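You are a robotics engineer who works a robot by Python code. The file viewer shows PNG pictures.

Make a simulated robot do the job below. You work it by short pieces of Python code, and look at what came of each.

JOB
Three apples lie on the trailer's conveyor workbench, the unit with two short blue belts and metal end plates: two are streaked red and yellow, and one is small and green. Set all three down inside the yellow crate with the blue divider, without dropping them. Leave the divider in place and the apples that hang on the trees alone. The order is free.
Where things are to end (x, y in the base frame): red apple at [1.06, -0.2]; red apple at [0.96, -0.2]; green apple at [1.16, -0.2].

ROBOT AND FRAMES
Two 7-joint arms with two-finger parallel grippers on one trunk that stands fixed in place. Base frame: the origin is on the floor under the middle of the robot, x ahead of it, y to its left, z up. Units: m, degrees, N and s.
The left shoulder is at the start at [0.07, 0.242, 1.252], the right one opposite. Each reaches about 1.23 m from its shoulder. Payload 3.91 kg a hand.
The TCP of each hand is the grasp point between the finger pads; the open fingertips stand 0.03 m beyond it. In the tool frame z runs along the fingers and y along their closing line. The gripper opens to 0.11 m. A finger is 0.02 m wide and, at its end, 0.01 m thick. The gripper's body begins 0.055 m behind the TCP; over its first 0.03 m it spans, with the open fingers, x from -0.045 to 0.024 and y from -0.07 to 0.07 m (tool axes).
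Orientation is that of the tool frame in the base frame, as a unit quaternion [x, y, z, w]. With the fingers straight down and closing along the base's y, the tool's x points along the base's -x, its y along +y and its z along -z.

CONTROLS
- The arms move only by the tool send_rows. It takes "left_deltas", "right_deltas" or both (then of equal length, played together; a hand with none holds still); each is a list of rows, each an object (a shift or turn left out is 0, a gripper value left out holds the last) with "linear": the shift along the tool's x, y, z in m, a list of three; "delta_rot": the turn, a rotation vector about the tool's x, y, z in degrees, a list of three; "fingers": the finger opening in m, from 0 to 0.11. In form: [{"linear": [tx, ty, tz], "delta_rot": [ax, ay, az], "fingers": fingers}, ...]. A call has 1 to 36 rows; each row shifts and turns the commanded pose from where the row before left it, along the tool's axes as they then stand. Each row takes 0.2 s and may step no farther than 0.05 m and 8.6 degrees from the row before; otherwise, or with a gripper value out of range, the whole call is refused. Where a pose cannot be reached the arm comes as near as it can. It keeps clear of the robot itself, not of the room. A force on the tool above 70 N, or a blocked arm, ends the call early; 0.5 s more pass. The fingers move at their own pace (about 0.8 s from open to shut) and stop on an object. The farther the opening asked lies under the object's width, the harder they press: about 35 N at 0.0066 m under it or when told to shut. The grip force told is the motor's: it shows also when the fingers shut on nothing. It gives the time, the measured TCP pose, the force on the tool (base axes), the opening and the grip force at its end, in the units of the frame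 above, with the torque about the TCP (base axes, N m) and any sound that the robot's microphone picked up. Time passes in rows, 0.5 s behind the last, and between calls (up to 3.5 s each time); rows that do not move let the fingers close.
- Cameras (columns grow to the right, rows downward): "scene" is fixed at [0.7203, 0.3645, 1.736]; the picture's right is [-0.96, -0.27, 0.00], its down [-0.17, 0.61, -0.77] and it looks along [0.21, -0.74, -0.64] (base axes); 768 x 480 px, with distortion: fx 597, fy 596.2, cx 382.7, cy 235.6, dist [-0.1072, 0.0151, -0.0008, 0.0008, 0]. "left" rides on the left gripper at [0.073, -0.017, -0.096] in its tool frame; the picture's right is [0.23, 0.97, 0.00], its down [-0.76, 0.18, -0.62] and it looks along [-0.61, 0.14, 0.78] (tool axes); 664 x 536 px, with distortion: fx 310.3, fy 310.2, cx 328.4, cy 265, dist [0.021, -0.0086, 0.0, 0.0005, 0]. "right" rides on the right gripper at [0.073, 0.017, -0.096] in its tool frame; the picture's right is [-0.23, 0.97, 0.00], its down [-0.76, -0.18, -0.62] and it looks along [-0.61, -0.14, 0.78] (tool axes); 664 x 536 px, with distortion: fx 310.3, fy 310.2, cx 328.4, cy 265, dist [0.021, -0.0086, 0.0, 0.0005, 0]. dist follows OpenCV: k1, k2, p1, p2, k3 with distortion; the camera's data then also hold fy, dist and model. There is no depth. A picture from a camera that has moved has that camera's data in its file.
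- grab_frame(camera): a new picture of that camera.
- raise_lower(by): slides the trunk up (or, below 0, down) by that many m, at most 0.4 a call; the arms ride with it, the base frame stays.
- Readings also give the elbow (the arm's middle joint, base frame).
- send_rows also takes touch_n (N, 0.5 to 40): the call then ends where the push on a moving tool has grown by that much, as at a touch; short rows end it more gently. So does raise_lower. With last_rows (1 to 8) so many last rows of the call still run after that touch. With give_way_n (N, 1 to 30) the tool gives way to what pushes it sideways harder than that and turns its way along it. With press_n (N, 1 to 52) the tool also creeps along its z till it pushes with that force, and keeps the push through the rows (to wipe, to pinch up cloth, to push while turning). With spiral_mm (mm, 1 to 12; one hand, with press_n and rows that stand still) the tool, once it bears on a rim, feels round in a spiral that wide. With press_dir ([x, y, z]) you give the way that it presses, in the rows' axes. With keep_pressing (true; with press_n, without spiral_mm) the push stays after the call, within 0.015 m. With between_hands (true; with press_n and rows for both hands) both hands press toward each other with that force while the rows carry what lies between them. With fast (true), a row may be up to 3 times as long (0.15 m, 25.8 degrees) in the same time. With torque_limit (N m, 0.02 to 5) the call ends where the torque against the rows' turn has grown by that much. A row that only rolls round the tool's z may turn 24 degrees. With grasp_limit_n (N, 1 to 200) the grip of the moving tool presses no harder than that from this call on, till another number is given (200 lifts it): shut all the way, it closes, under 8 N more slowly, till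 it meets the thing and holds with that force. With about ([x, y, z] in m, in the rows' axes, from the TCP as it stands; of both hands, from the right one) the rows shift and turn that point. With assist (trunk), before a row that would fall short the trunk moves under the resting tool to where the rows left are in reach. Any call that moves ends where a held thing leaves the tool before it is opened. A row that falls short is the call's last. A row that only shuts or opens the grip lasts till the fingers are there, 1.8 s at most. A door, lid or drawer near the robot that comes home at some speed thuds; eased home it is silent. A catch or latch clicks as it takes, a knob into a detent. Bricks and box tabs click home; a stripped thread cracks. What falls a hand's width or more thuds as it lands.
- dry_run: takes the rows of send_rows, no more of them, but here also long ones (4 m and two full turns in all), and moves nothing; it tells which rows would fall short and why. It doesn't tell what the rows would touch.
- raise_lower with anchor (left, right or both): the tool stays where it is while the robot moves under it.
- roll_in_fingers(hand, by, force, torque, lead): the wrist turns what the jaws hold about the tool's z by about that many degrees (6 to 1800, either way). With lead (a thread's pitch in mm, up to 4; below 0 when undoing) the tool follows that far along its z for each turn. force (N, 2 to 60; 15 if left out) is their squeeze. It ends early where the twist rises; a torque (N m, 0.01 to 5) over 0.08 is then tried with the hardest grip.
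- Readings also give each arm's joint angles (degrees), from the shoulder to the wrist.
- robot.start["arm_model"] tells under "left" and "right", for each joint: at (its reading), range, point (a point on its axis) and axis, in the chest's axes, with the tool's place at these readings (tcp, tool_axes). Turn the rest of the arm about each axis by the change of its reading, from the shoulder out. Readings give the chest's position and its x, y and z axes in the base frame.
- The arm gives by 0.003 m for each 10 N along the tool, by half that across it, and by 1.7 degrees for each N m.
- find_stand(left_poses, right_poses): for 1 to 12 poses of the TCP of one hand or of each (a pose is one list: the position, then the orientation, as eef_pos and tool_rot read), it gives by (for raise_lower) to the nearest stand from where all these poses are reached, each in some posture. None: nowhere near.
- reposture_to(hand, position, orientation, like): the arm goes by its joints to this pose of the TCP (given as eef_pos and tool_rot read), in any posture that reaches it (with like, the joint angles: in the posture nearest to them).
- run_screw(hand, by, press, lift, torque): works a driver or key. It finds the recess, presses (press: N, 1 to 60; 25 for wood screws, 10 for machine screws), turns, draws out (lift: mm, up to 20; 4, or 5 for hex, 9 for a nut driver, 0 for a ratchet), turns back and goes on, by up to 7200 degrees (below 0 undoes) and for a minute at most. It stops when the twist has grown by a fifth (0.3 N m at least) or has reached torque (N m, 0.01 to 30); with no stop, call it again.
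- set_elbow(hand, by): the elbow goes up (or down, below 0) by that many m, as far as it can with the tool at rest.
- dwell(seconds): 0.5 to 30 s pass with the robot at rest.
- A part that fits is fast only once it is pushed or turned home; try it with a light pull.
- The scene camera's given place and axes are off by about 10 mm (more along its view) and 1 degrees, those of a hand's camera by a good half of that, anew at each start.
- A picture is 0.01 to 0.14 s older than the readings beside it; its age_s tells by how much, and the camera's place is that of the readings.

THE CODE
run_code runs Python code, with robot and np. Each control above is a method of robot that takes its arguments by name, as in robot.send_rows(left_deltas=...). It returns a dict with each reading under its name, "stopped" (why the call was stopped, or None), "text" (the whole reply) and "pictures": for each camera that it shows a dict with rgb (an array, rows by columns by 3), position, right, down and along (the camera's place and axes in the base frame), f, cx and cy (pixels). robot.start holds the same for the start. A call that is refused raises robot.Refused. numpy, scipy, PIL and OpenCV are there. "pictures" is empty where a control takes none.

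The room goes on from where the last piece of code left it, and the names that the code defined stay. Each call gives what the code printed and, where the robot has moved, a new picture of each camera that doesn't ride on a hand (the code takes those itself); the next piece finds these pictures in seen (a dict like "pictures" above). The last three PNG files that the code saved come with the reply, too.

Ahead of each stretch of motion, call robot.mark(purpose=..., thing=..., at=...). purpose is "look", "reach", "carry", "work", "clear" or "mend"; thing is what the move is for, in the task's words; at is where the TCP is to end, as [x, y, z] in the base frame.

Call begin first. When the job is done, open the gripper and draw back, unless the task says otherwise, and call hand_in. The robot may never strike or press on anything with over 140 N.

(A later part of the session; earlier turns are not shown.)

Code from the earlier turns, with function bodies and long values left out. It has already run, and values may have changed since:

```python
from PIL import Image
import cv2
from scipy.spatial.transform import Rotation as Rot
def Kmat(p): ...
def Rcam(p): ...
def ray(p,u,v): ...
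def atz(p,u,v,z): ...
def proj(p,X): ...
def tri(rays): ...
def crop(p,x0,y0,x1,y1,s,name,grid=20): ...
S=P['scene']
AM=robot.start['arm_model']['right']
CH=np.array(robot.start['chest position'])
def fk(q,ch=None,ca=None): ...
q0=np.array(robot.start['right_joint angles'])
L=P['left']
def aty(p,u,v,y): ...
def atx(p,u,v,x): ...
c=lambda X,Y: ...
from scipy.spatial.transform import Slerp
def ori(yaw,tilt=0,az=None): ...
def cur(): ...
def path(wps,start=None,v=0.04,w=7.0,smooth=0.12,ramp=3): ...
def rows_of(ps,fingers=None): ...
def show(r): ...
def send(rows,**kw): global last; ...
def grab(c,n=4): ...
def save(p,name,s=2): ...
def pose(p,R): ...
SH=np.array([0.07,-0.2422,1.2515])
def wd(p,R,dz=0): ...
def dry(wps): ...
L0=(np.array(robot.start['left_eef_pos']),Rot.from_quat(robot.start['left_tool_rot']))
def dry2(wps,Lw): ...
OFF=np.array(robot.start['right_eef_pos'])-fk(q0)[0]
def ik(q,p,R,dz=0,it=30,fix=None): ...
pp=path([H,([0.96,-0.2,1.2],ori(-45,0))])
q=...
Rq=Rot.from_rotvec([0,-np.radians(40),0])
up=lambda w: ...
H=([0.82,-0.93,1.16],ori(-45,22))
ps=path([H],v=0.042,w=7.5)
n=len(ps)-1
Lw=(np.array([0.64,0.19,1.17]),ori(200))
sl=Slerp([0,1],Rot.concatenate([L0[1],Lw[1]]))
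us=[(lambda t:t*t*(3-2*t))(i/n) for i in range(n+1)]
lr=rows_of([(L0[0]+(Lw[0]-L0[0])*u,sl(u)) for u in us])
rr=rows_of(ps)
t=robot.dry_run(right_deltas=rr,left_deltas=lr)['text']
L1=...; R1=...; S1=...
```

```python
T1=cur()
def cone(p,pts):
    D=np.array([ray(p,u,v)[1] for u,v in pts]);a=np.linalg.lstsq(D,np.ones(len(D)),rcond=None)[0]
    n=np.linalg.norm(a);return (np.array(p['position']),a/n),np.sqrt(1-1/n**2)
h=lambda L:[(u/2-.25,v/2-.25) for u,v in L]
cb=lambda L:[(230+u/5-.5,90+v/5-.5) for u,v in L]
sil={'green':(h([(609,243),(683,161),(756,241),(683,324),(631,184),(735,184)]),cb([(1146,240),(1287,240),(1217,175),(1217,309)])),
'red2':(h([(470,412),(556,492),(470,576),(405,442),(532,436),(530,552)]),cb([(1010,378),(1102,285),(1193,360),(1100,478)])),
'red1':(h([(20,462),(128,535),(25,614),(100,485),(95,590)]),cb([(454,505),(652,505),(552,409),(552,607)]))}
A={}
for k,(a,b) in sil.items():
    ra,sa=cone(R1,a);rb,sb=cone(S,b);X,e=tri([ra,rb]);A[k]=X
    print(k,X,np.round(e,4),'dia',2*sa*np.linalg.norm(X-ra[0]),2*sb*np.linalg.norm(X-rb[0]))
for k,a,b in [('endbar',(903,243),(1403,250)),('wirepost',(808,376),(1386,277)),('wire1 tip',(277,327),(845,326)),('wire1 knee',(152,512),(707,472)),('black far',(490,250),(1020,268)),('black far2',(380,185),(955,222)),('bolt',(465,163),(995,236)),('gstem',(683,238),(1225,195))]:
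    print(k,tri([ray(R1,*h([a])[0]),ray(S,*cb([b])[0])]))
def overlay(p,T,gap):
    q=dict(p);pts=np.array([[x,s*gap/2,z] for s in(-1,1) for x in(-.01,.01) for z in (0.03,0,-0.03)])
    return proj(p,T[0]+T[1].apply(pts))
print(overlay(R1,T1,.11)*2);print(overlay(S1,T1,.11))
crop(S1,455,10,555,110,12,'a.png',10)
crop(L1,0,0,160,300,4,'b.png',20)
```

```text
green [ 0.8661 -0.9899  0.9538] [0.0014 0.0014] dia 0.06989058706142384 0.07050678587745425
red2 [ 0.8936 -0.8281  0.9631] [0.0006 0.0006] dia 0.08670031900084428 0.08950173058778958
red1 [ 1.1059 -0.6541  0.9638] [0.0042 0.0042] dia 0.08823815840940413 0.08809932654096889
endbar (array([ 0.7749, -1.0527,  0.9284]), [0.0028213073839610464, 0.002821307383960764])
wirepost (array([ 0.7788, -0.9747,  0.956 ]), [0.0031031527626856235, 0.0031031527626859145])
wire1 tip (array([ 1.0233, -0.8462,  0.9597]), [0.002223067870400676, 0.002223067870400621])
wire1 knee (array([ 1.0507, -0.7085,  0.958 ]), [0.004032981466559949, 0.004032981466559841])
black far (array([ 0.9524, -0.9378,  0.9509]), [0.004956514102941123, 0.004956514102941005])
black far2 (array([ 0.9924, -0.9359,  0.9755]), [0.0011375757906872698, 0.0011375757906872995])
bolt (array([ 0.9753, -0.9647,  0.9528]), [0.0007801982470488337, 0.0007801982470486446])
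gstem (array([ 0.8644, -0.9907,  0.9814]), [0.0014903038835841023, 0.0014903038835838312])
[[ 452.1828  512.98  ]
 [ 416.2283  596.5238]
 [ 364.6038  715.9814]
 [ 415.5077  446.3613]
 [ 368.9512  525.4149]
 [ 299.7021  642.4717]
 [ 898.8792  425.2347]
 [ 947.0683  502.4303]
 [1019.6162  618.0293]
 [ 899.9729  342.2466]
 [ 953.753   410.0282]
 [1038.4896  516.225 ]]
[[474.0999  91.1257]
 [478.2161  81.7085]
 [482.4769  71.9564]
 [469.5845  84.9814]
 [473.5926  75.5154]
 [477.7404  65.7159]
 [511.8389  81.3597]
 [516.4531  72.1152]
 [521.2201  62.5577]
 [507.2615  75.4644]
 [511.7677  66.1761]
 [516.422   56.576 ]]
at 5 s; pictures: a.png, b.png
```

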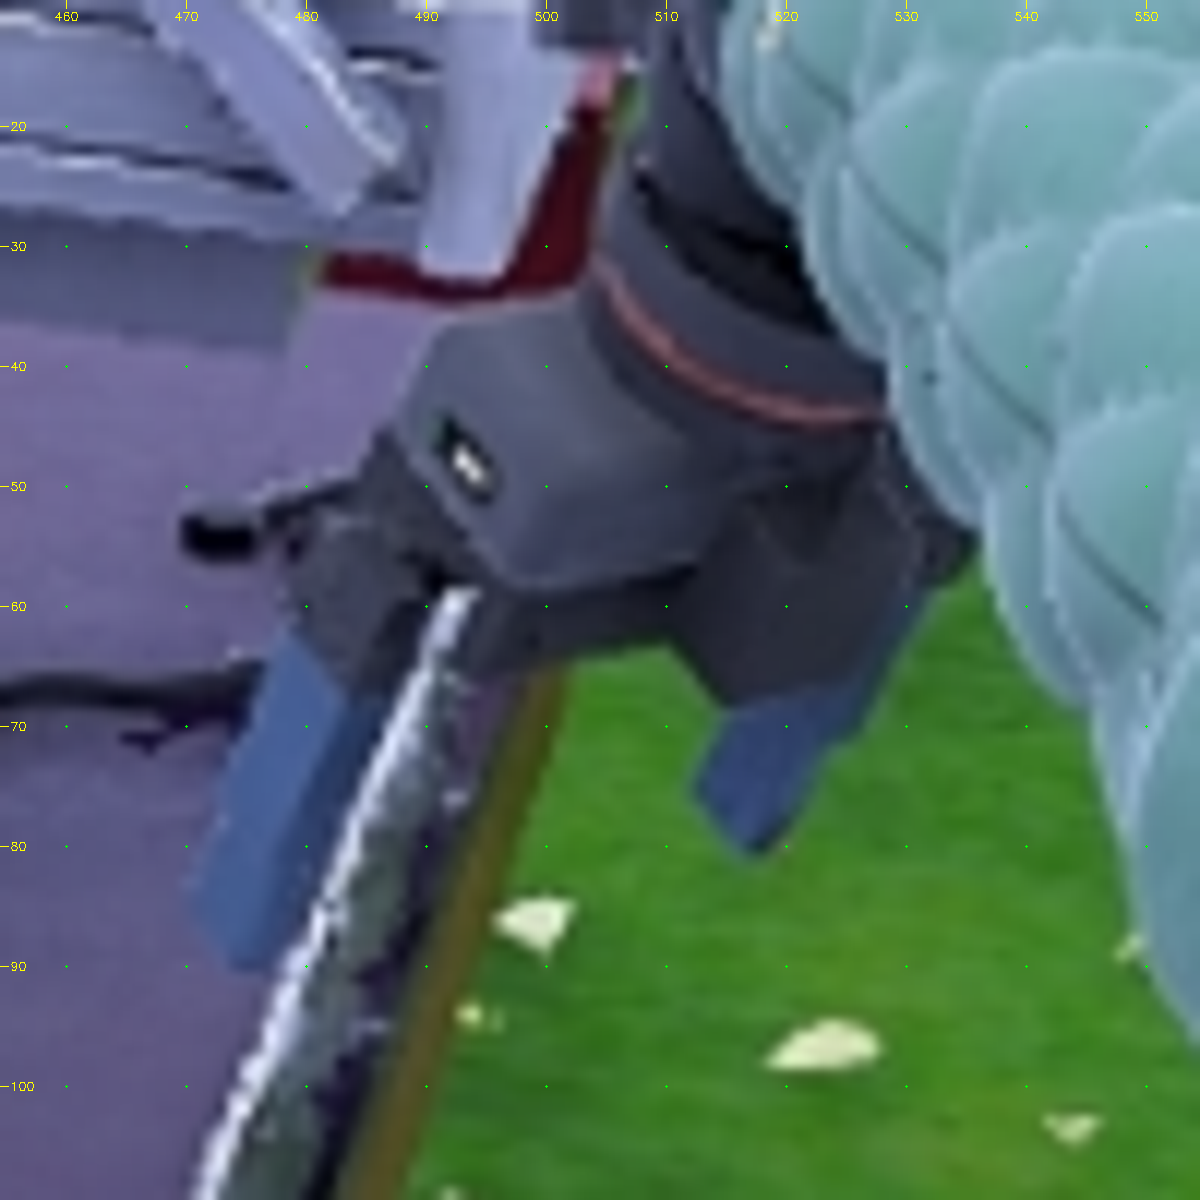

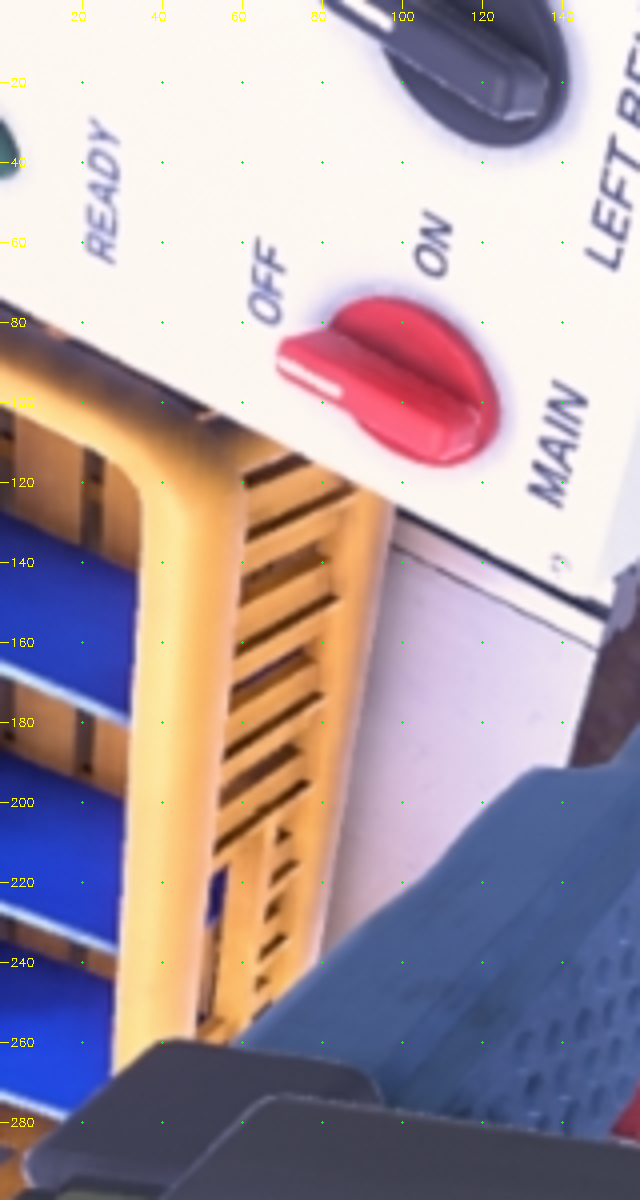

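```python
from scipy.optimize import least_squares
def corr(p,d):
    q=dict(p);Rc=Rcam(p);U,_,Vt=np.linalg.svd(Rc);Rc=U@Vt
    q['position']=np.array(p['position'])+Rc.T@d[:3]
    Rn=Rot.from_rotvec(d[3:]).as_matrix()@Rc
    q['right'],q['down'],q['along']=Rn;return q
V={'S':('s',S),'R1':('r',R1),'L0':('l',L),'L1':('l',L1)}
obs={};known=[]
def add(k,v,uv): obs.setdefault(k,{})[v]=np.array(uv,float)
for k,(a,b) in sil.items():
    ra,_=cone(R1,a);rb,_=cone(S,b);add(k,'R1',proj(R1,ra[0]+ra[1])[0]);add(k,'S',proj(S,rb[0]+rb[1])[0])
for k,a,b in [('wirepost',(808,376),(1386,277)),('wire1 tip',(277,327),(845,326)),('wire1 knee',(152,512),(707,472)),('bolt',(465,163),(995,236)),('gstem',(683,238),(1225,195))]:
    add(k,'R1',h([a])[0]);add(k,'S',cb([b])[0])
add('lamp','S',(450,475.3));add('lamp','L0',(249.4,256.8))
add('rc1','S',(432,441));add('rc1','L0',(219.5,276.5));add('rc2','S',(497.5,456));add('rc2','L0',(219.5,216))
tp=lambda T,x:T[0]+T[1].apply(x)
for x,uv in [((-.01,-.055,.03),(468,508)),((.01,-.055,.03),(436,442)),((-.01,.055,.03),(913,418)),((.01,.055,.03),(914,335))]:
    known.append(('R1',tp(T1,x),np.array(h([uv])[0]),1.5))
known.append(('S',tp(T1,(0,-.058,.03)),np.array([473.0,87.5]),1.))
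known.append(('S',tp(T1,(0,.058,.03)),np.array([514.8,78.0]),1.))
def BA(verbose=True):
    global D,X3
    ks=[k for k in obs if len(obs[k])>1]
    X0=[tri([ray(V[v][1],*uv) for v,uv in obs[k].items()])[0] for k in ks]
    sig=np.r_[[.01,.01,.015],[.012]*3,[.004]*3,[.008]*3,[.004]*3,[.008]*3]
    def res(x):
        d={'s':x[:6],'r':x[6:12],'l':x[12:18]};C={v:corr(p,d[c]) for v,(c,p) in V.items()};r=[x[:18]/sig]
        for i,k in enumerate(ks):
            for v,uv in obs[k].items(): r.append((proj(C[v],x[18+3*i:21+3*i])[0]-uv)/(0.7 if v=='S' else 1.2))
        for v,X,uv,s in known:r.append((proj(C[v],X)[0]-uv)/s)
        return np.concatenate(r)
    s=least_squares(res,np.r_[np.zeros(18),np.ravel(X0)],loss='soft_l1',x_scale=0.01)
    D={'s':s.x[:6],'r':s.x[6:12],'l':s.x[12:18]};X3={k:s.x[18+3*i:21+3*i] for i,k in enumerate(ks)}
    if verbose:
        print(D,'rms',np.sqrt(np.mean(s.fun[18:]**2)))
        for k in ks:print(k,X3[k],{v:round(float(np.linalg.norm(proj(cam(v),X3[k])[0]-uv)),1) for v,uv in obs[k].items()})
        print([(v,(proj(cam(v),X)[0]-uv).round(1).tolist()) for v,X,uv,s_ in known])
def cam(v): return corr(V[v][1],D[V[v][0]])
BA()
C=cam('R1')
for uv in [(914,336),(955,327),(1010,378),(1050,381),(1130,450),(1220,530),(1100,560),(438,443),(405,447),(365,515),(332,527),(285,605),(230,683),(300,688)]:
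    o,d=ray(C,*h([uv])[0]);o=T1[1].inv().apply(o-T1[0]);d=T1[1].inv().apply(d);print(uv,o+d*(0.01-o[0])/d[0])
```

```text
{'s': array([0.0015, 0.0016, 0.0076, 0.0014, 0.0021, 0.0136]), 'r': array([-0.0025,  0.0019, -0.0018, -0.0012,  0.0078, -0.0046]), 'l': array([-0.0008,  0.0002, -0.0008, -0.0005,  0.0008,  0.0016])} rms 0.41992632543818553
green [ 0.8707 -0.9872  0.9519] {'R1': 0.1, 'S': 0.1}
red2 [ 0.8978 -0.8236  0.9624] {'R1': 0.1, 'S': 0.1}
red1 [ 1.1099 -0.6493  0.9634] {'R1': 0.1, 'S': 0.1}
wirepost [ 0.7839 -0.9709  0.9565] {'R1': 0.7, 'S': 0.9}
wire1 tip [ 1.0283 -0.8423  0.9576] {'R1': 0.2, 'S': 0.2}
wire1 knee [ 1.0547 -0.7038  0.9571] {'R1': 0.5, 'S': 0.4}
bolt [ 0.9807 -0.9624  0.9493] {'R1': 0.2, 'S': 0.2}
gstem [ 0.8691 -0.9881  0.9793] {'R1': 0.0, 'S': 0.0}
lamp [ 0.7423 -0.0842  0.9215] {'S': 0.5, 'L0': 2.1}
rc1 [ 0.779  -0.1236  0.9336] {'S': 0.2, 'L0': 0.4}
rc2 [ 0.6808 -0.1253  0.9344] {'S': 0.3, 'L0': 0.9}
[('R1', [1.0, -0.0]), ('R1', [-0.6, -0.0]), ('R1', [-0.3, 0.0]), ('R1', [-0.1, 0.2]), ('S', [0.9, -0.4]), ('S', [-0.7, -0.6])]
(914, 336) [0.01   0.0549 0.0297]
(955, 327) [0.01   0.0631 0.0295]
(1010, 378) [0.01   0.0635 0.0046]
(1050, 381) [0.01   0.0683 0.0009]
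(1130, 450) [ 0.01    0.0685 -0.0218]
(1220, 530) [ 0.01    0.0683 -0.0401]
(1100, 560) [ 0.01    0.0544 -0.0418]
(438, 443) [ 0.01   -0.0539  0.0291]
(405, 447) [ 0.01   -0.063   0.0308]
(365, 515) [ 0.01   -0.0624  0.0034]
(332, 527) [ 0.01   -0.069   0.0014]
(285, 605) [ 0.01   -0.0677 -0.0212]
(230, 683) [ 0.01   -0.0683 -0.0379]
(300, 688) [ 0.01   -0.0545 -0.0413]
at 5 s; pictures: none, as the robot has not moved
```

```python
# grid nodes (i: 0 at x~0.91, j: 0 at y~-0.15)
gobs=[('S',i,j,np.array(c(X,Y))) for (i,j),(X,Y) in {(2,0):(443,548),(1,0):(668,611),(0,0):(903,676),(2,1):(543,372),(1,1):(754,427),(0,1):(974,484),(2,2):(632,217),(0,2):(1037,316)}.items()]
gobs+=[('R1',2,3,np.array(h([(55,712)])[0])),('R1',2,2,np.array(h([(22,798)])[0]))]
print([atz(cam('R1'),*g[3],0.9) for g in gobs[-2:]])
lobs=[('L1',0,(0,165.3)),('L1',0,(31,179.5)),('L1',1,(0,225.3)),('L1',1,(29,237)),('L1',2,(0,273.3)),('L1',2,(14,277.8))]
def node(g,i,j): 
    return np.array([g[0],g[1],g[2]])+Rot.from_rotvec([0,0,g[5]]).apply([i*g[3],-j*g[4],0])
def BA(verbose=True):
    global D,X3,G
    ks=[k for k in obs if len(obs[k])>1]
    X0=[tri([ray(V[v][1],*uv) for v,uv in obs[k].items()])[0] for k in ks]
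    sig=np.r_[[.01,.01,.015],[.012]*3,[.004]*3,[.008]*3,[.004]*3,[.008]*3]
    def res(x):
        d={'s':x[:6],'r':x[6:12],'l':x[12:18]};C={v:corr(p,d[c]) for v,(c,p) in V.items()};r=[x[:18]/sig];g=x[-6:]
        for i,k in enumerate(ks):
            for v,uv in obs[k].items(): r.append((proj(C[v],x[18+3*i:21+3*i])[0]-uv)/(0.7 if v=='S' else 1.2))
        for v,X,uv,s in known:r.append((proj(C[v],X)[0]-uv)/s)
        for v,i,j,uv in gobs:r.append((proj(C[v],node(g,i,j))[0]-uv)/(0.4 if v=='S' else 1.))
        for v,i,uv in lobs:
            a,b=proj(C[v],[node(g,i,-.8),node(g,i,0)]);t=(b-a)/np.linalg.norm(b-a);e=np.array(uv)-a;r.append([(t[0]*e[1]-t[1]*e[0])/1.2])
        return np.concatenate(r)
    s=least_squares(res,np.r_[np.zeros(18),np.ravel(X0),[.912,-.15,.9,.102,.102,0]],loss='soft_l1',x_scale=0.01)
    D={'s':s.x[:6],'r':s.x[6:12],'l':s.x[12:18]};X3={k:s.x[18+3*i:21+3*i] for i,k in enumerate(ks)};G=s.x[-6:]
    print('G',G,'sd',np.sqrt(np.diag(np.linalg.inv(s.jac.T@s.jac)))[-6:]);print(D,'rms',np.sqrt(np.mean(s.fun[18:]**2)))
    if verbose:
        for k in ks:print(k,X3[k],{v:round(float(np.linalg.norm(proj(cam(v),X3[k])[0]-uv)),1) for v,uv in obs[k].items()})
        print([(v,(proj(cam(v),X)[0]-uv).round(1).tolist()) for v,X,uv,s_ in known])
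        print([(v,i,j,(proj(cam(v),node(G,i,j))[0]-uv).round(1).tolist()) for v,i,j,uv in gobs])
add('pscrew','L0',(335.5,284.8));add('pscrew','L1',(139,140.5))
add('ON','L0',(317.3,249));add('ON','L1',(108,60.5))
add('READY','L0',(267.5,257.5));add('READY','L1',(25,47.5))
add('rimc','L0',(264.5,291.5));add('rimc','L1',(31,115))
BA()
C=cam('S')
print('floor',[aty(C,*c(*uv),node(G,i,j)[1]+.0015) for uv,i,j in [((563,472),2,1),((764,531),1,1),((975,591),0,1),((469,651),2,0),((682,718),1,0)]])
print('ends',[atz(C,*c(*uv),G[2]) for uv in [(243,487),(352,321),(450,174)]])
for z in (.91,.92,.93):print(z,'rim inner',atz(C,190,359,z),atz(C,153,409,z),atz(C,250,441,z),atz(cam('L1'),31,220,z))
a=np.array(Image.fromarray(S1['rgb'][10:110,455:555]).resize((1200,1200),Image.BICUBIC))
def drawbox(a,C,T,lo,hi,x0,y0,s,col):
    pts=np.array([[x,y,z] for x in (lo[0],hi[0]) for y in (lo[1],hi[1]) for z in (lo[2],hi[2])]);uv=(proj(C,tp(T,pts))-[x0,y0]+.5)*s
    for i in range(8):
        for b in (1,2,4):
            if not i&b:cv2.line(a,tuple(map(int,uv[i])),tuple(map(int,uv[i|b])),col,1)
drawbox(a,C,T1,(-.045,-.055,-.085),(.024,.055,-.055),455,10,12,(255,255,0))
drawbox(a,C,T1,(-.01,-.0685,-.055),(.01,-.055,.03),455,10,12,(0,255,0));drawbox(a,C,T1,(-.01,.055,-.055),(.01,.0685,.03),455,10,12,(0,255,0))
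Image.fromarray(a).save('a.png')
```

```text
[array([ 1.1081, -0.4538,  0.9   ]), array([ 1.1094, -0.3523,  0.9   ])]
G [ 0.9059 -0.1503  0.8965  0.1013  0.1006  0.0045] sd [0.0035 0.0041 0.004  0.0009 0.0008 0.0056]
{'s': array([-0.0038,  0.0015,  0.009 ,  0.003 , -0.0039,  0.0254]), 'r': array([-0.0032,  0.0016, -0.0016,  0.001 ,  0.0036, -0.0065]), 'l': array([ 0.0016,  0.0007, -0.0009,  0.0051,  0.0031, -0.0044])} rms 0.4928488833986312
green [ 0.8698 -0.9872  0.9524] {'R1': 0.0, 'S': 0.0}
red2 [ 0.8968 -0.8238  0.962 ] {'R1': 0.0, 'S': 0.0}
red1 [ 1.1091 -0.6488  0.9608] {'R1': 0.7, 'S': 0.7}
wirepost [ 0.7832 -0.9709  0.9582] {'R1': 0.7, 'S': 0.9}
wire1 tip [ 1.0276 -0.8422  0.9558] {'R1': 0.1, 'S': 0.1}
wire1 knee [ 1.0538 -0.7035  0.9551] {'R1': 0.0, 'S': 0.0}
bolt [ 0.9799 -0.9625  0.9481] {'R1': 0.2, 'S': 0.2}
gstem [ 0.8683 -0.9881  0.9797] {'R1': 0.1, 'S': 0.1}
lamp [ 0.7385 -0.0812  0.9292] {'S': 0.5, 'L0': 2.5}
rc1 [ 0.7752 -0.1206  0.94  ] {'S': 0.1, 'L0': 0.2}
rc2 [ 0.6777 -0.1221  0.9422] {'S': 0.5, 'L0': 1.4}
pscrew [0.7693 0.0418 0.9255] {'L0': 0.8, 'L1': 0.6}
ON [0.7107 0.0027 0.9254] {'L0': 0.5, 'L1': 0.3}
READY [ 0.7398 -0.0609  0.9259] {'L0': 0.6, 'L1': 0.4}
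rimc [ 0.8065 -0.0581  0.9202] {'L0': 1.5, 'L1': 0.8}
[('R1', [0.8, 0.1]), ('R1', [-0.9, 0.1]), ('R1', [-0.3, -0.2]), ('R1', [0.0, -0.0]), ('S', [1.5, -0.3]), ('S', [-0.1, 0.1])]
[('S', 2, 0, [0.1, -0.0]), ('S', 1, 0, [-0.3, -0.0]), ('S', 0, 0, [-0.5, -0.2]), ('S', 2, 1, [0.1, 0.2]), ('S', 1, 1, [0.1, 0.1]), ('S', 0, 1, [0.1, -0.1]), ('S', 2, 2, [-0.0, 0.3]), ('S', 0, 2, [0.4, -0.1]), ('R1', 2, 3, [-1.1, -0.2]), ('R1', 2, 2, [0.1, -0.1])]
floor [array([ 1.1066, -0.2485,  0.8273]), array([ 1.0063, -0.2489,  0.8233]), array([ 0.9049, -0.2494,  0.8199]), array([ 1.1067, -0.1479,  0.8231]), array([ 1.0059, -0.1483,  0.819 ])]
ends [array([ 1.2051, -0.1503,  0.8965]), array([ 1.2057, -0.2501,  0.8965]), array([ 1.2059, -0.3501,  0.8965])]
0.91 rim inner [ 1.2112 -0.1651  0.91  ] [ 1.2163 -0.0556  0.91  ] [ 1.0426 -0.0538  0.91  ] [ 0.9591 -0.0589  0.91  ]
0.92 rim inner [ 1.2053 -0.1587  0.92  ] [ 1.2103 -0.0506  0.92  ] [ 1.0387 -0.0487  0.92  ] [ 0.9483 -0.0529  0.92  ]
0.93 rim inner [ 1.1993 -0.1523  0.93  ] [ 1.2043 -0.0455  0.93  ] [ 1.0348 -0.0437  0.93  ] [ 0.9376 -0.047   0.93  ]
at 5 s; pictures: a.png
```

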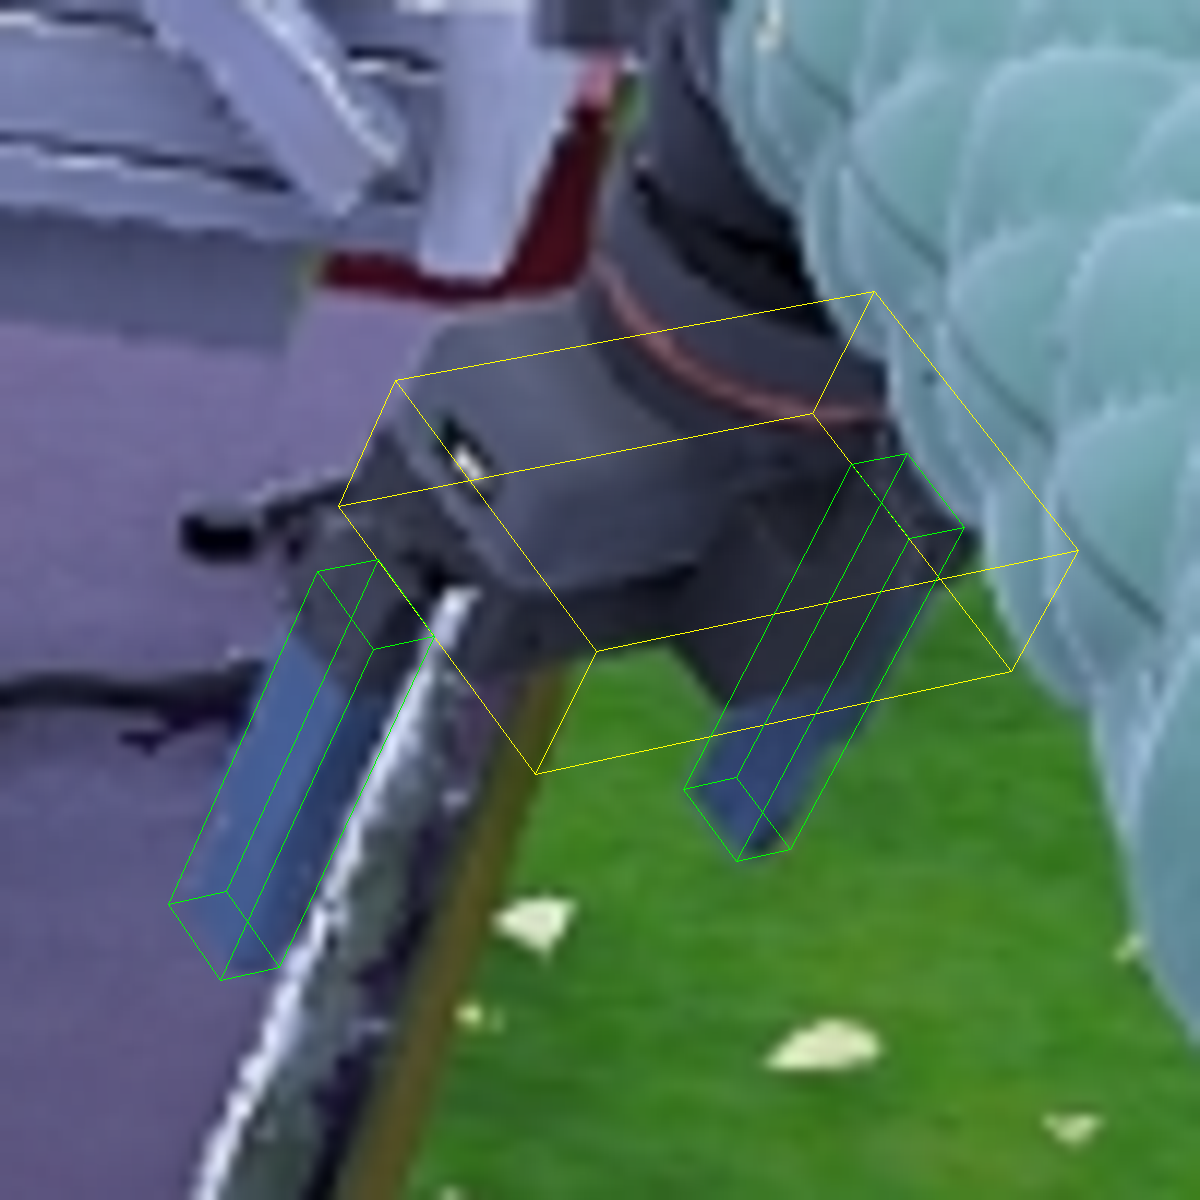

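```python
from scipy.optimize import minimize
def boxpts(lo,hi,st=0.002):
    out=[]
    for ax in range(3):
        o=[i for i in range(3) if i!=ax];t=np.linspace(lo[ax],hi[ax],max(2,int((hi[ax]-lo[ax])/st)+1))
        for a in (lo[o[0]],hi[o[0]]):
            for b in (lo[o[1]],hi[o[1]]):
                q=np.zeros((len(t),3));q[:,ax]=t;q[:,o[0]]=a;q[:,o[1]]=b;out.append(q)
    return np.vstack(out)
def gpts(gap):
    g=gap/2;f=np.vstack([boxpts((-.01,g,0.003),(.01,g+.009,.03)),boxpts((-.01,g,-.055),(.01,g+.0138,.002))])
    return np.vstack([f,f*[1,-1,1]]),np.vstack([boxpts((-.038,-g-.015,-.085),(.024,g+.015,-.055)),boxpts((-.02,-.056,-.085),(.024,.056,-.055)),boxpts((-.045,-.04,-.085),(.024,.04,-.062))])
def sd(Pn,lo,hi):
    lo=np.array(lo);hi=np.array(hi);q=np.abs(Pn-(lo+hi)/2)-(hi-lo)/2
    return (np.linalg.norm(np.maximum(q,0),axis=1)+np.minimum(q.max(1),0)).min()
def walls(x0=0.906,y0=-0.15,zt=0.897,zr=0.92):
    W=[((x0+i*.1-.0015,-.5,.8),(x0+i*.1+.0015,-.05,zt)) for i in range(3)]+[((.8,y0-j*.1-.0015,.8),(1.21,y0-j*.1+.0015,zt)) for j in range(2)]
    return W+[((x0+.3,-.5,.8),(x0+.32,-.03,zr))]
def clear(Cn,R,dep,GP,W,rad):
    p=np.array(Cn)-R.apply([0,0,dep])
    return [min(sd(p+R.apply(g),*w) for w in W) for g in GP]+[min(sd(np.array([Cn]),*w) for w in W)-rad],wd(p,R)
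W=walls();GP=gpts(0.073)
for dz in (0,-0.1):
  for yaw in (0,-20,-30,-45,-60,-90,45):
    def f(x):
        Cn=[1.156+x[0]/1e3,-0.2+x[1]/1e3,0.854];R=ori(yaw,x[2],x[3]*3);cl,w=clear(Cn,R,0.02,GP,W,.035)
        w=wd(np.array(Cn)-R.apply([0,0,.02]),R,dz)
        return -min(cl)+5*max(0,w-1.036)
    s=minimize(f,[-3,0,20,0],method='Nelder-Mead',options=dict(initial_simplex=np.array([-3,0,20,0])+np.vstack([np.zeros(4),3*np.eye(4)]),xatol=.1,fatol=1e-5))
    x=s.x;print(dz,yaw,x.round(1),np.round(clear([1.156+x[0]/1e3,-0.2+x[1]/1e3,0.854],ori(yaw,x[2],x[3]*3),0.02,GP,W,.035)[0],4))
for gap in (.084,.087,.09):
    print(gap,[np.round(clear([1.056,-0.2,0.864],ori(-45),d,gpts(gap),W,.044)[0],4) for d in (.015,.022)])
```

```text
0 0 [-2.9  3.1 19.8 -0.3] [-0.0004  0.0145  0.0104]
0 -20 [-2.2  1.  20.5 -0.2] [-0.0012  0.0146  0.0113]
0 -30 [-0.2  0.5 23.  -0.5] [-0.0011  0.0136  0.013 ]
0 -45 [ 0.  -0.1 20.   0.3] [-0.0012  0.0157  0.0134]
0 -60 [-6.   1.4 21.5  1.5] [-0.0013  0.0118  0.0075]
0 -90 [ 0.8 -8.5 23.5 -0.1] [-0.0011  0.0146  0.005 ]
0 45 [-0.6  0.1 20.2  0.1] [-0.0012  0.0159  0.0129]
-0.1 0 [-2.9  3.1 19.8 -0.3] [-0.0004  0.0145  0.0104]
-0.1 -20 [-2.  -0.3 21.3 -0. ] [-0.0012  0.0134  0.0115]
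-0.1 -30 [-0.2  0.5 23.  -0.5] [-0.0011  0.0136  0.013 ]
-0.1 -45 [-0.6 -0.2 20.2  0.4] [-0.0011  0.0153  0.0129]
-0.1 -60 [-6.   1.4 21.5  1.5] [-0.0013  0.0118  0.0075]
-0.1 -90 [ 0.8 -8.5 23.5 -0.1] [-0.0011  0.0146  0.005 ]
-0.1 45 [-0.6  0.1 20.2  0.1] [-0.0012  0.0159  0.0129]
0.084 [array([0.002 , 0.037 , 0.0045]), array([0.002 , 0.044 , 0.0045])]
0.087 [array([0.0009, 0.037 , 0.0045]), array([0.0009, 0.044 , 0.0045])]
0.09 [array([-0.0001,  0.037 ,  0.0045]), array([-0.0001,  0.044 ,  0.0045])]
at 5 s; pictures: none, as the robot has not moved
```

```python
Rg=ori(-60,21,-43);Cg=X3['green']+[0,0,0.002]
pg=Cg-Rg.apply([0,0,0.021]);pre=pg-Rg.apply([0,0,0.03])+[0,0,0.03]
print(pg,wd(pg,Rg),dry([(pre,Rg),(pg,Rg)]))
robot.mark(purpose='reach',thing='green apple',at=pg.tolist())
send(rows_of(path([(pre,Rg)],v=0.03),fingers=0.096))
T2=cur();R2=grab('right');S2=grab('scene');save(R2,'a.png');crop(S2,420,50,540,170,10,'b.png',10);print(pre)
```

```text
[ 0.8642 -0.9821  0.974 ] 1.0223258292566317 every row is in reach
stopped: None t 8.2
  right_eef_pos [0.8555, -0.9731, 1.0333]
  right_force [0.7, 0.2, 0.2]
  right_ft_torque [0.0, 0.0, -0.02]
  right_finger_gap 0.0961
  right_gripper_force 0.1
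  right_joint angles [92.0, 22.8, 98.7, 43.5, 91.1, 65.1, -7.9]
  right_elbow [0.5539, -0.4864, 1.2607]
  left_eef_pos [0.6397, 0.1923, 1.1688]
  chest position [0.0132, -0.002, 1.247]
  x [ 0.4509 -0.824   0.3432] z [ 0.2624 -0.2451 -0.9333]
  > right joints allow a turn about the tool's z of: [170.0, -160.0]
[ 0.8564 -0.9748  1.032 ]
at 8 s; pictures: scene, a.png, b.png
```

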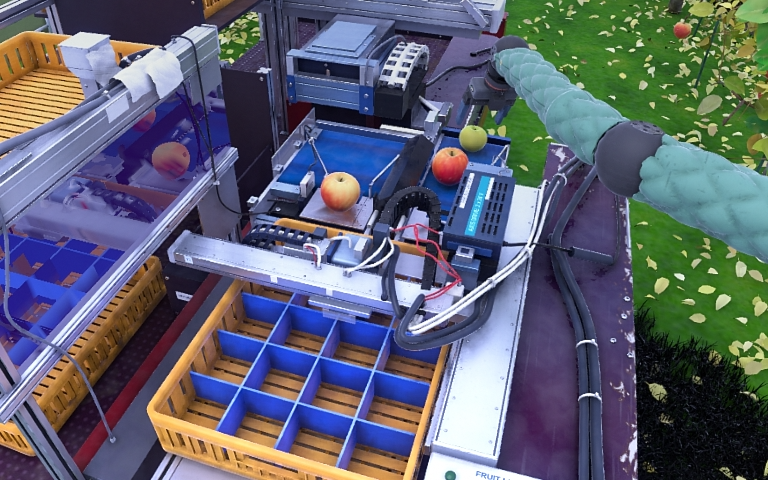

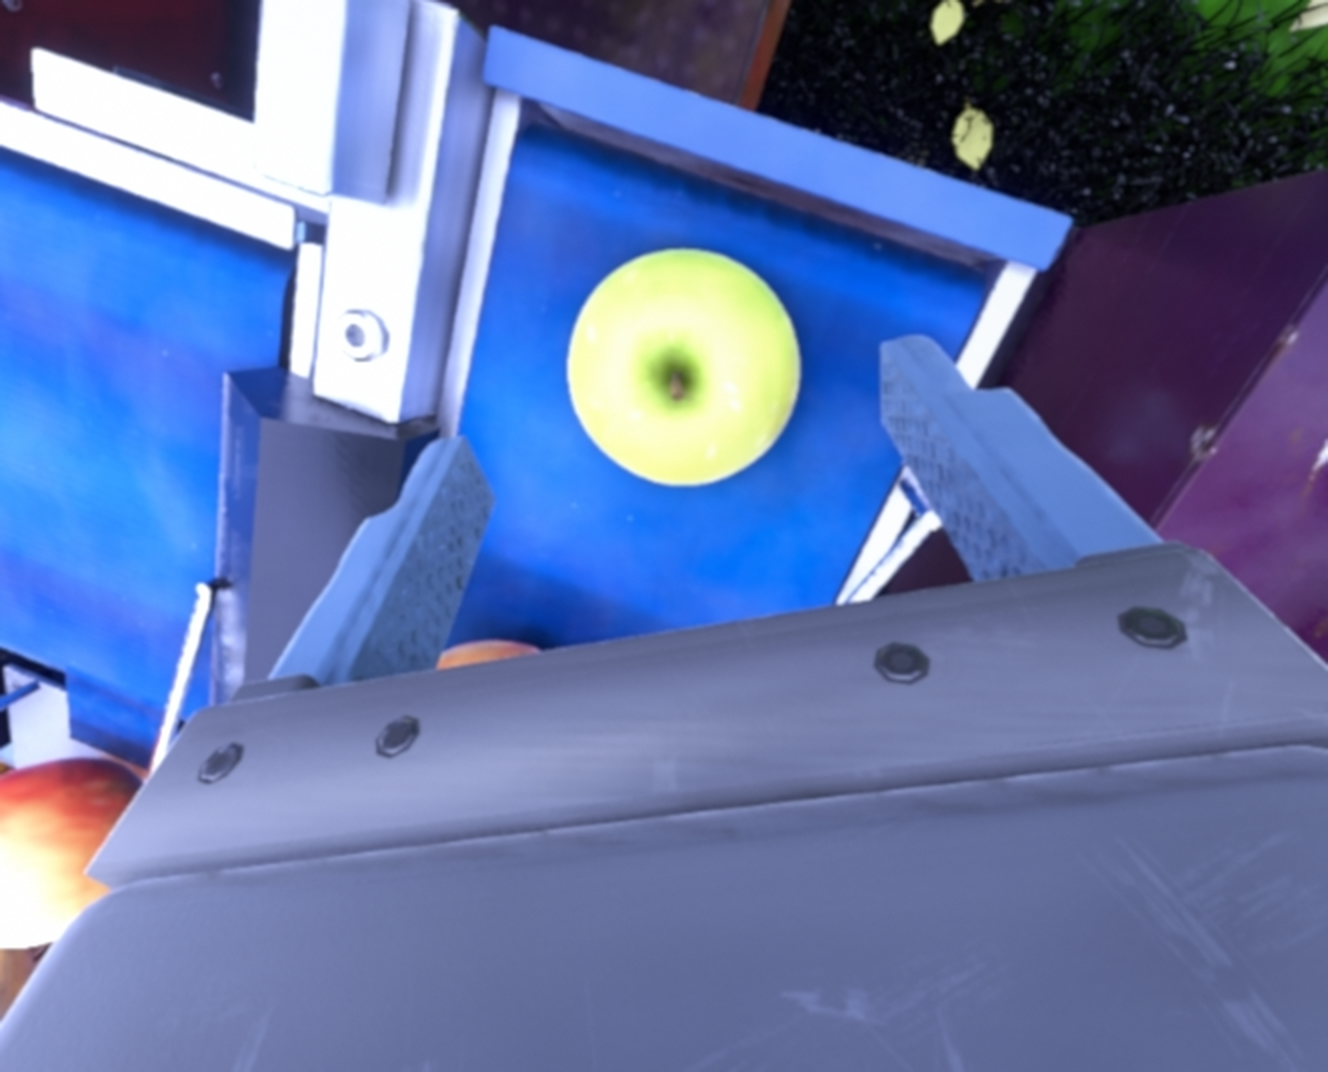

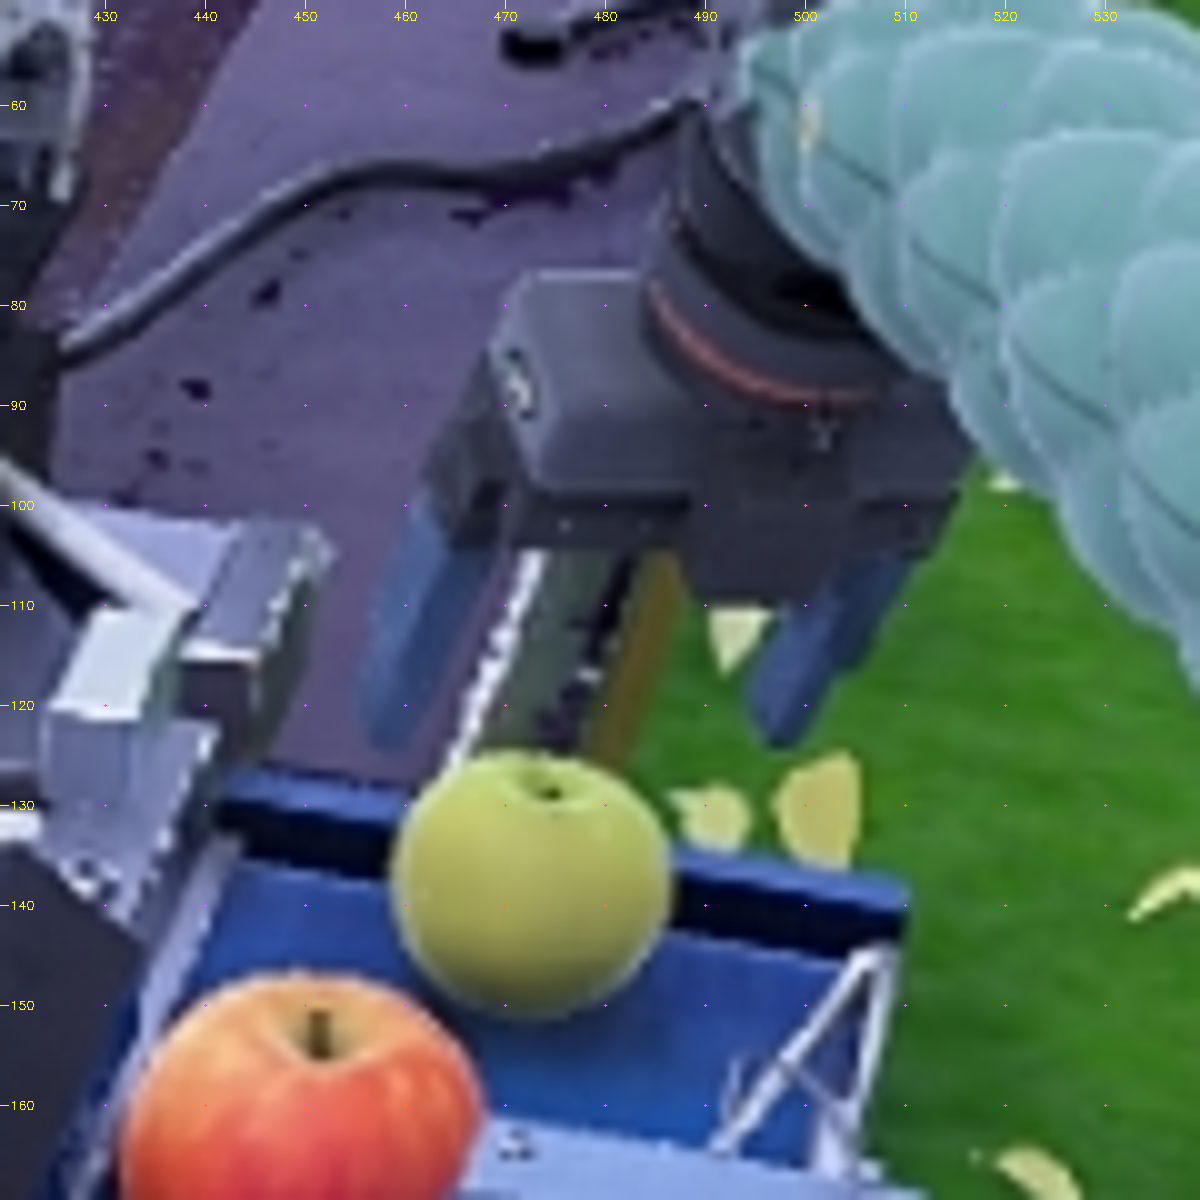

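```python
V['R2']=('r',R2)
def addcone(k,v,pts):
    p=V[v][1];ra,s=cone(p,pts);add(k,v,proj(p,ra[0]+ra[1])[0]);return s
sg=addcone('green','R2',h([(568,367),(685,248),(801,367),(683,486),(603,281),(768,283),(767,451),(601,451)]))
add('bolt','R2',h([(358,334)])[0]);add('wire1 tip','R2',h([(204,590)])[0]);add('gstem','R2',h([(677,384)])[0])
for k,a,b,s_ in [('eb1',(903,245),(1046,270),(510,140.5)),('eb2',(920,219),(1074,219),None),('eb3',(593,25),(484,82),None),('pl1',(62,457),(70,738),None),('blk',(352,168),(224,373),None)]:
    add(k,'R1',h([a])[0]);add(k,'R2',h([b])[0])
    if s_:add(k,'S',s_)
known.append(('S',tp(T2,(0,-.052,.03)),np.array([457.6,121.3]),1.))
known.append(('S',tp(T2,(0,.052,.03)),np.array([496.7,121.0]),1.))
BA()
print('dia',2*sg*np.linalg.norm(X3['green']-cam('R2')['position']))
```

```text
G [ 0.9069 -0.1516  0.8932  0.1017  0.101   0.0046] sd [0.0034 0.0037 0.0027 0.0008 0.0007 0.0056]
{'s': array([-0.0029,  0.0025,  0.0082,  0.0025, -0.0028,  0.0249]), 'r': array([-0.0034,  0.0028, -0.0014, -0.0075,  0.0027, -0.0079]), 'l': array([ 0.0016,  0.0002, -0.0009,  0.0038,  0.0029, -0.0058])} rms 0.476843557364486
green [ 0.8705 -0.989   0.951 ] {'R1': 0.2, 'S': 0.0, 'R2': 0.1}
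red2 [ 0.8976 -0.8251  0.961 ] {'R1': 0.1, 'S': 0.0}
red1 [ 1.1104 -0.6505  0.9593] {'R1': 0.7, 'S': 0.7}
wirepost [ 0.7836 -0.9722  0.9572] {'R1': 0.7, 'S': 0.8}
wire1 tip [ 1.0288 -0.8438  0.9545] {'R1': 0.3, 'S': 0.1, 'R2': 0.2}
wire1 knee [ 1.055  -0.7051  0.9537] {'R1': 0.0, 'S': 0.0}
bolt [ 0.9813 -0.9642  0.9474] {'R1': 0.4, 'S': 0.1, 'R2': 0.3}
gstem [ 0.8685 -0.9894  0.9789] {'R1': 0.4, 'S': 0.3, 'R2': 0.4}
lamp [ 0.7385 -0.0815  0.9272] {'S': 0.5, 'L0': 2.5}
rc1 [ 0.7753 -0.1211  0.938 ] {'S': 0.1, 'L0': 0.2}
rc2 [ 0.6776 -0.1225  0.9402] {'S': 0.5, 'L0': 1.4}
pscrew [0.7681 0.0416 0.9251] {'L0': 0.8, 'L1': 0.5}
ON [0.7096 0.0026 0.9252] {'L0': 0.5, 'L1': 0.3}
READY [ 0.7385 -0.061   0.9256] {'L0': 0.6, 'L1': 0.4}
rimc [ 0.8052 -0.0582  0.9198] {'L0': 1.5, 'L1': 0.7}
eb1 [ 0.7786 -1.0497  0.9277] {'R1': 0.5, 'R2': 0.3, 'S': 0.1}
eb2 [ 0.7794 -1.0631  0.931 ] {'R1': 0.5, 'R2': 0.3}
eb3 [ 0.964  -1.0505  0.9243] {'R1': 0.5, 'R2': 0.3}
pl1 [ 1.1427 -0.6781  0.9173] {'R1': 0.1, 'R2': 0.1}
blk [ 1.0284 -0.9339  0.9495] {'R1': 2.0, 'R2': 1.0}
[('R1', [0.6, 0.5]), ('R1', [-1.0, 0.3]), ('R1', [-0.3, -0.3]), ('R1', [-0.2, -0.3]), ('S', [1.6, -0.4]), ('S', [0.0, 0.0]), ('S', [0.6, 0.0]), ('S', [-0.5, 0.3])]
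[('S', 2, 0, [0.1, -0.0]), ('S', 1, 0, [-0.4, -0.0]), ('S', 0, 0, [-0.5, -0.2]), ('S', 2, 1, [0.1, 0.2]), ('S', 1, 1, [0.1, 0.1]), ('S', 0, 1, [0.1, -0.1]), ('S', 2, 2, [0.0, 0.4]), ('S', 0, 2, [0.5, -0.1]), ('R1', 2, 3, [-0.9, -0.5]), ('R1', 2, 2, [-0.1, 0.1])]
dia 0.07127874253183603
at 8 s; pictures: none, as the robot has not moved
```

```python
Cg=np.array([0.870,-0.989,0.952]);pg=Cg-Rg.apply([0,0,0.020])
rr=rows_of(path([(pg,Rg)],v=0.018,ramp=2))+[{'fingers':0.0},{'linear':[0,0,0]}]
send(rr,grasp_limit_n=20)
T3=cur();R3=grab('right');S3=grab('scene');save(R3,'a.png');crop(S3,420,50,540,170,10,'b.png',10);print(pg)
```

```text
stopped: None t 11.5
  right_eef_pos [0.8623, -0.9852, 0.9699]
  right_force [-0.2, 0.2, -0.5]
  right_ft_torque [0.0, 0.05, 0.02]
  right_finger_gap 0.0688
  right_gripper_force 20.0
  right_joint angles [87.3, 26.4, 100.3, 35.8, 91.8, 62.7, -4.1]
  right_elbow [0.5349, -0.5155, 1.2198]
  left_eef_pos [0.6398, 0.1921, 1.1688]
  chest position [0.0132, -0.0024, 1.247]
  x [ 0.4525 -0.8247  0.3394] z [ 0.2565 -0.2441 -0.9352]
  > right joints allow a turn about the tool's z of: [170.0, -170.0]
[ 0.8648 -0.9841  0.9707]
at 12 s; pictures: scene, a.png, b.png
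```

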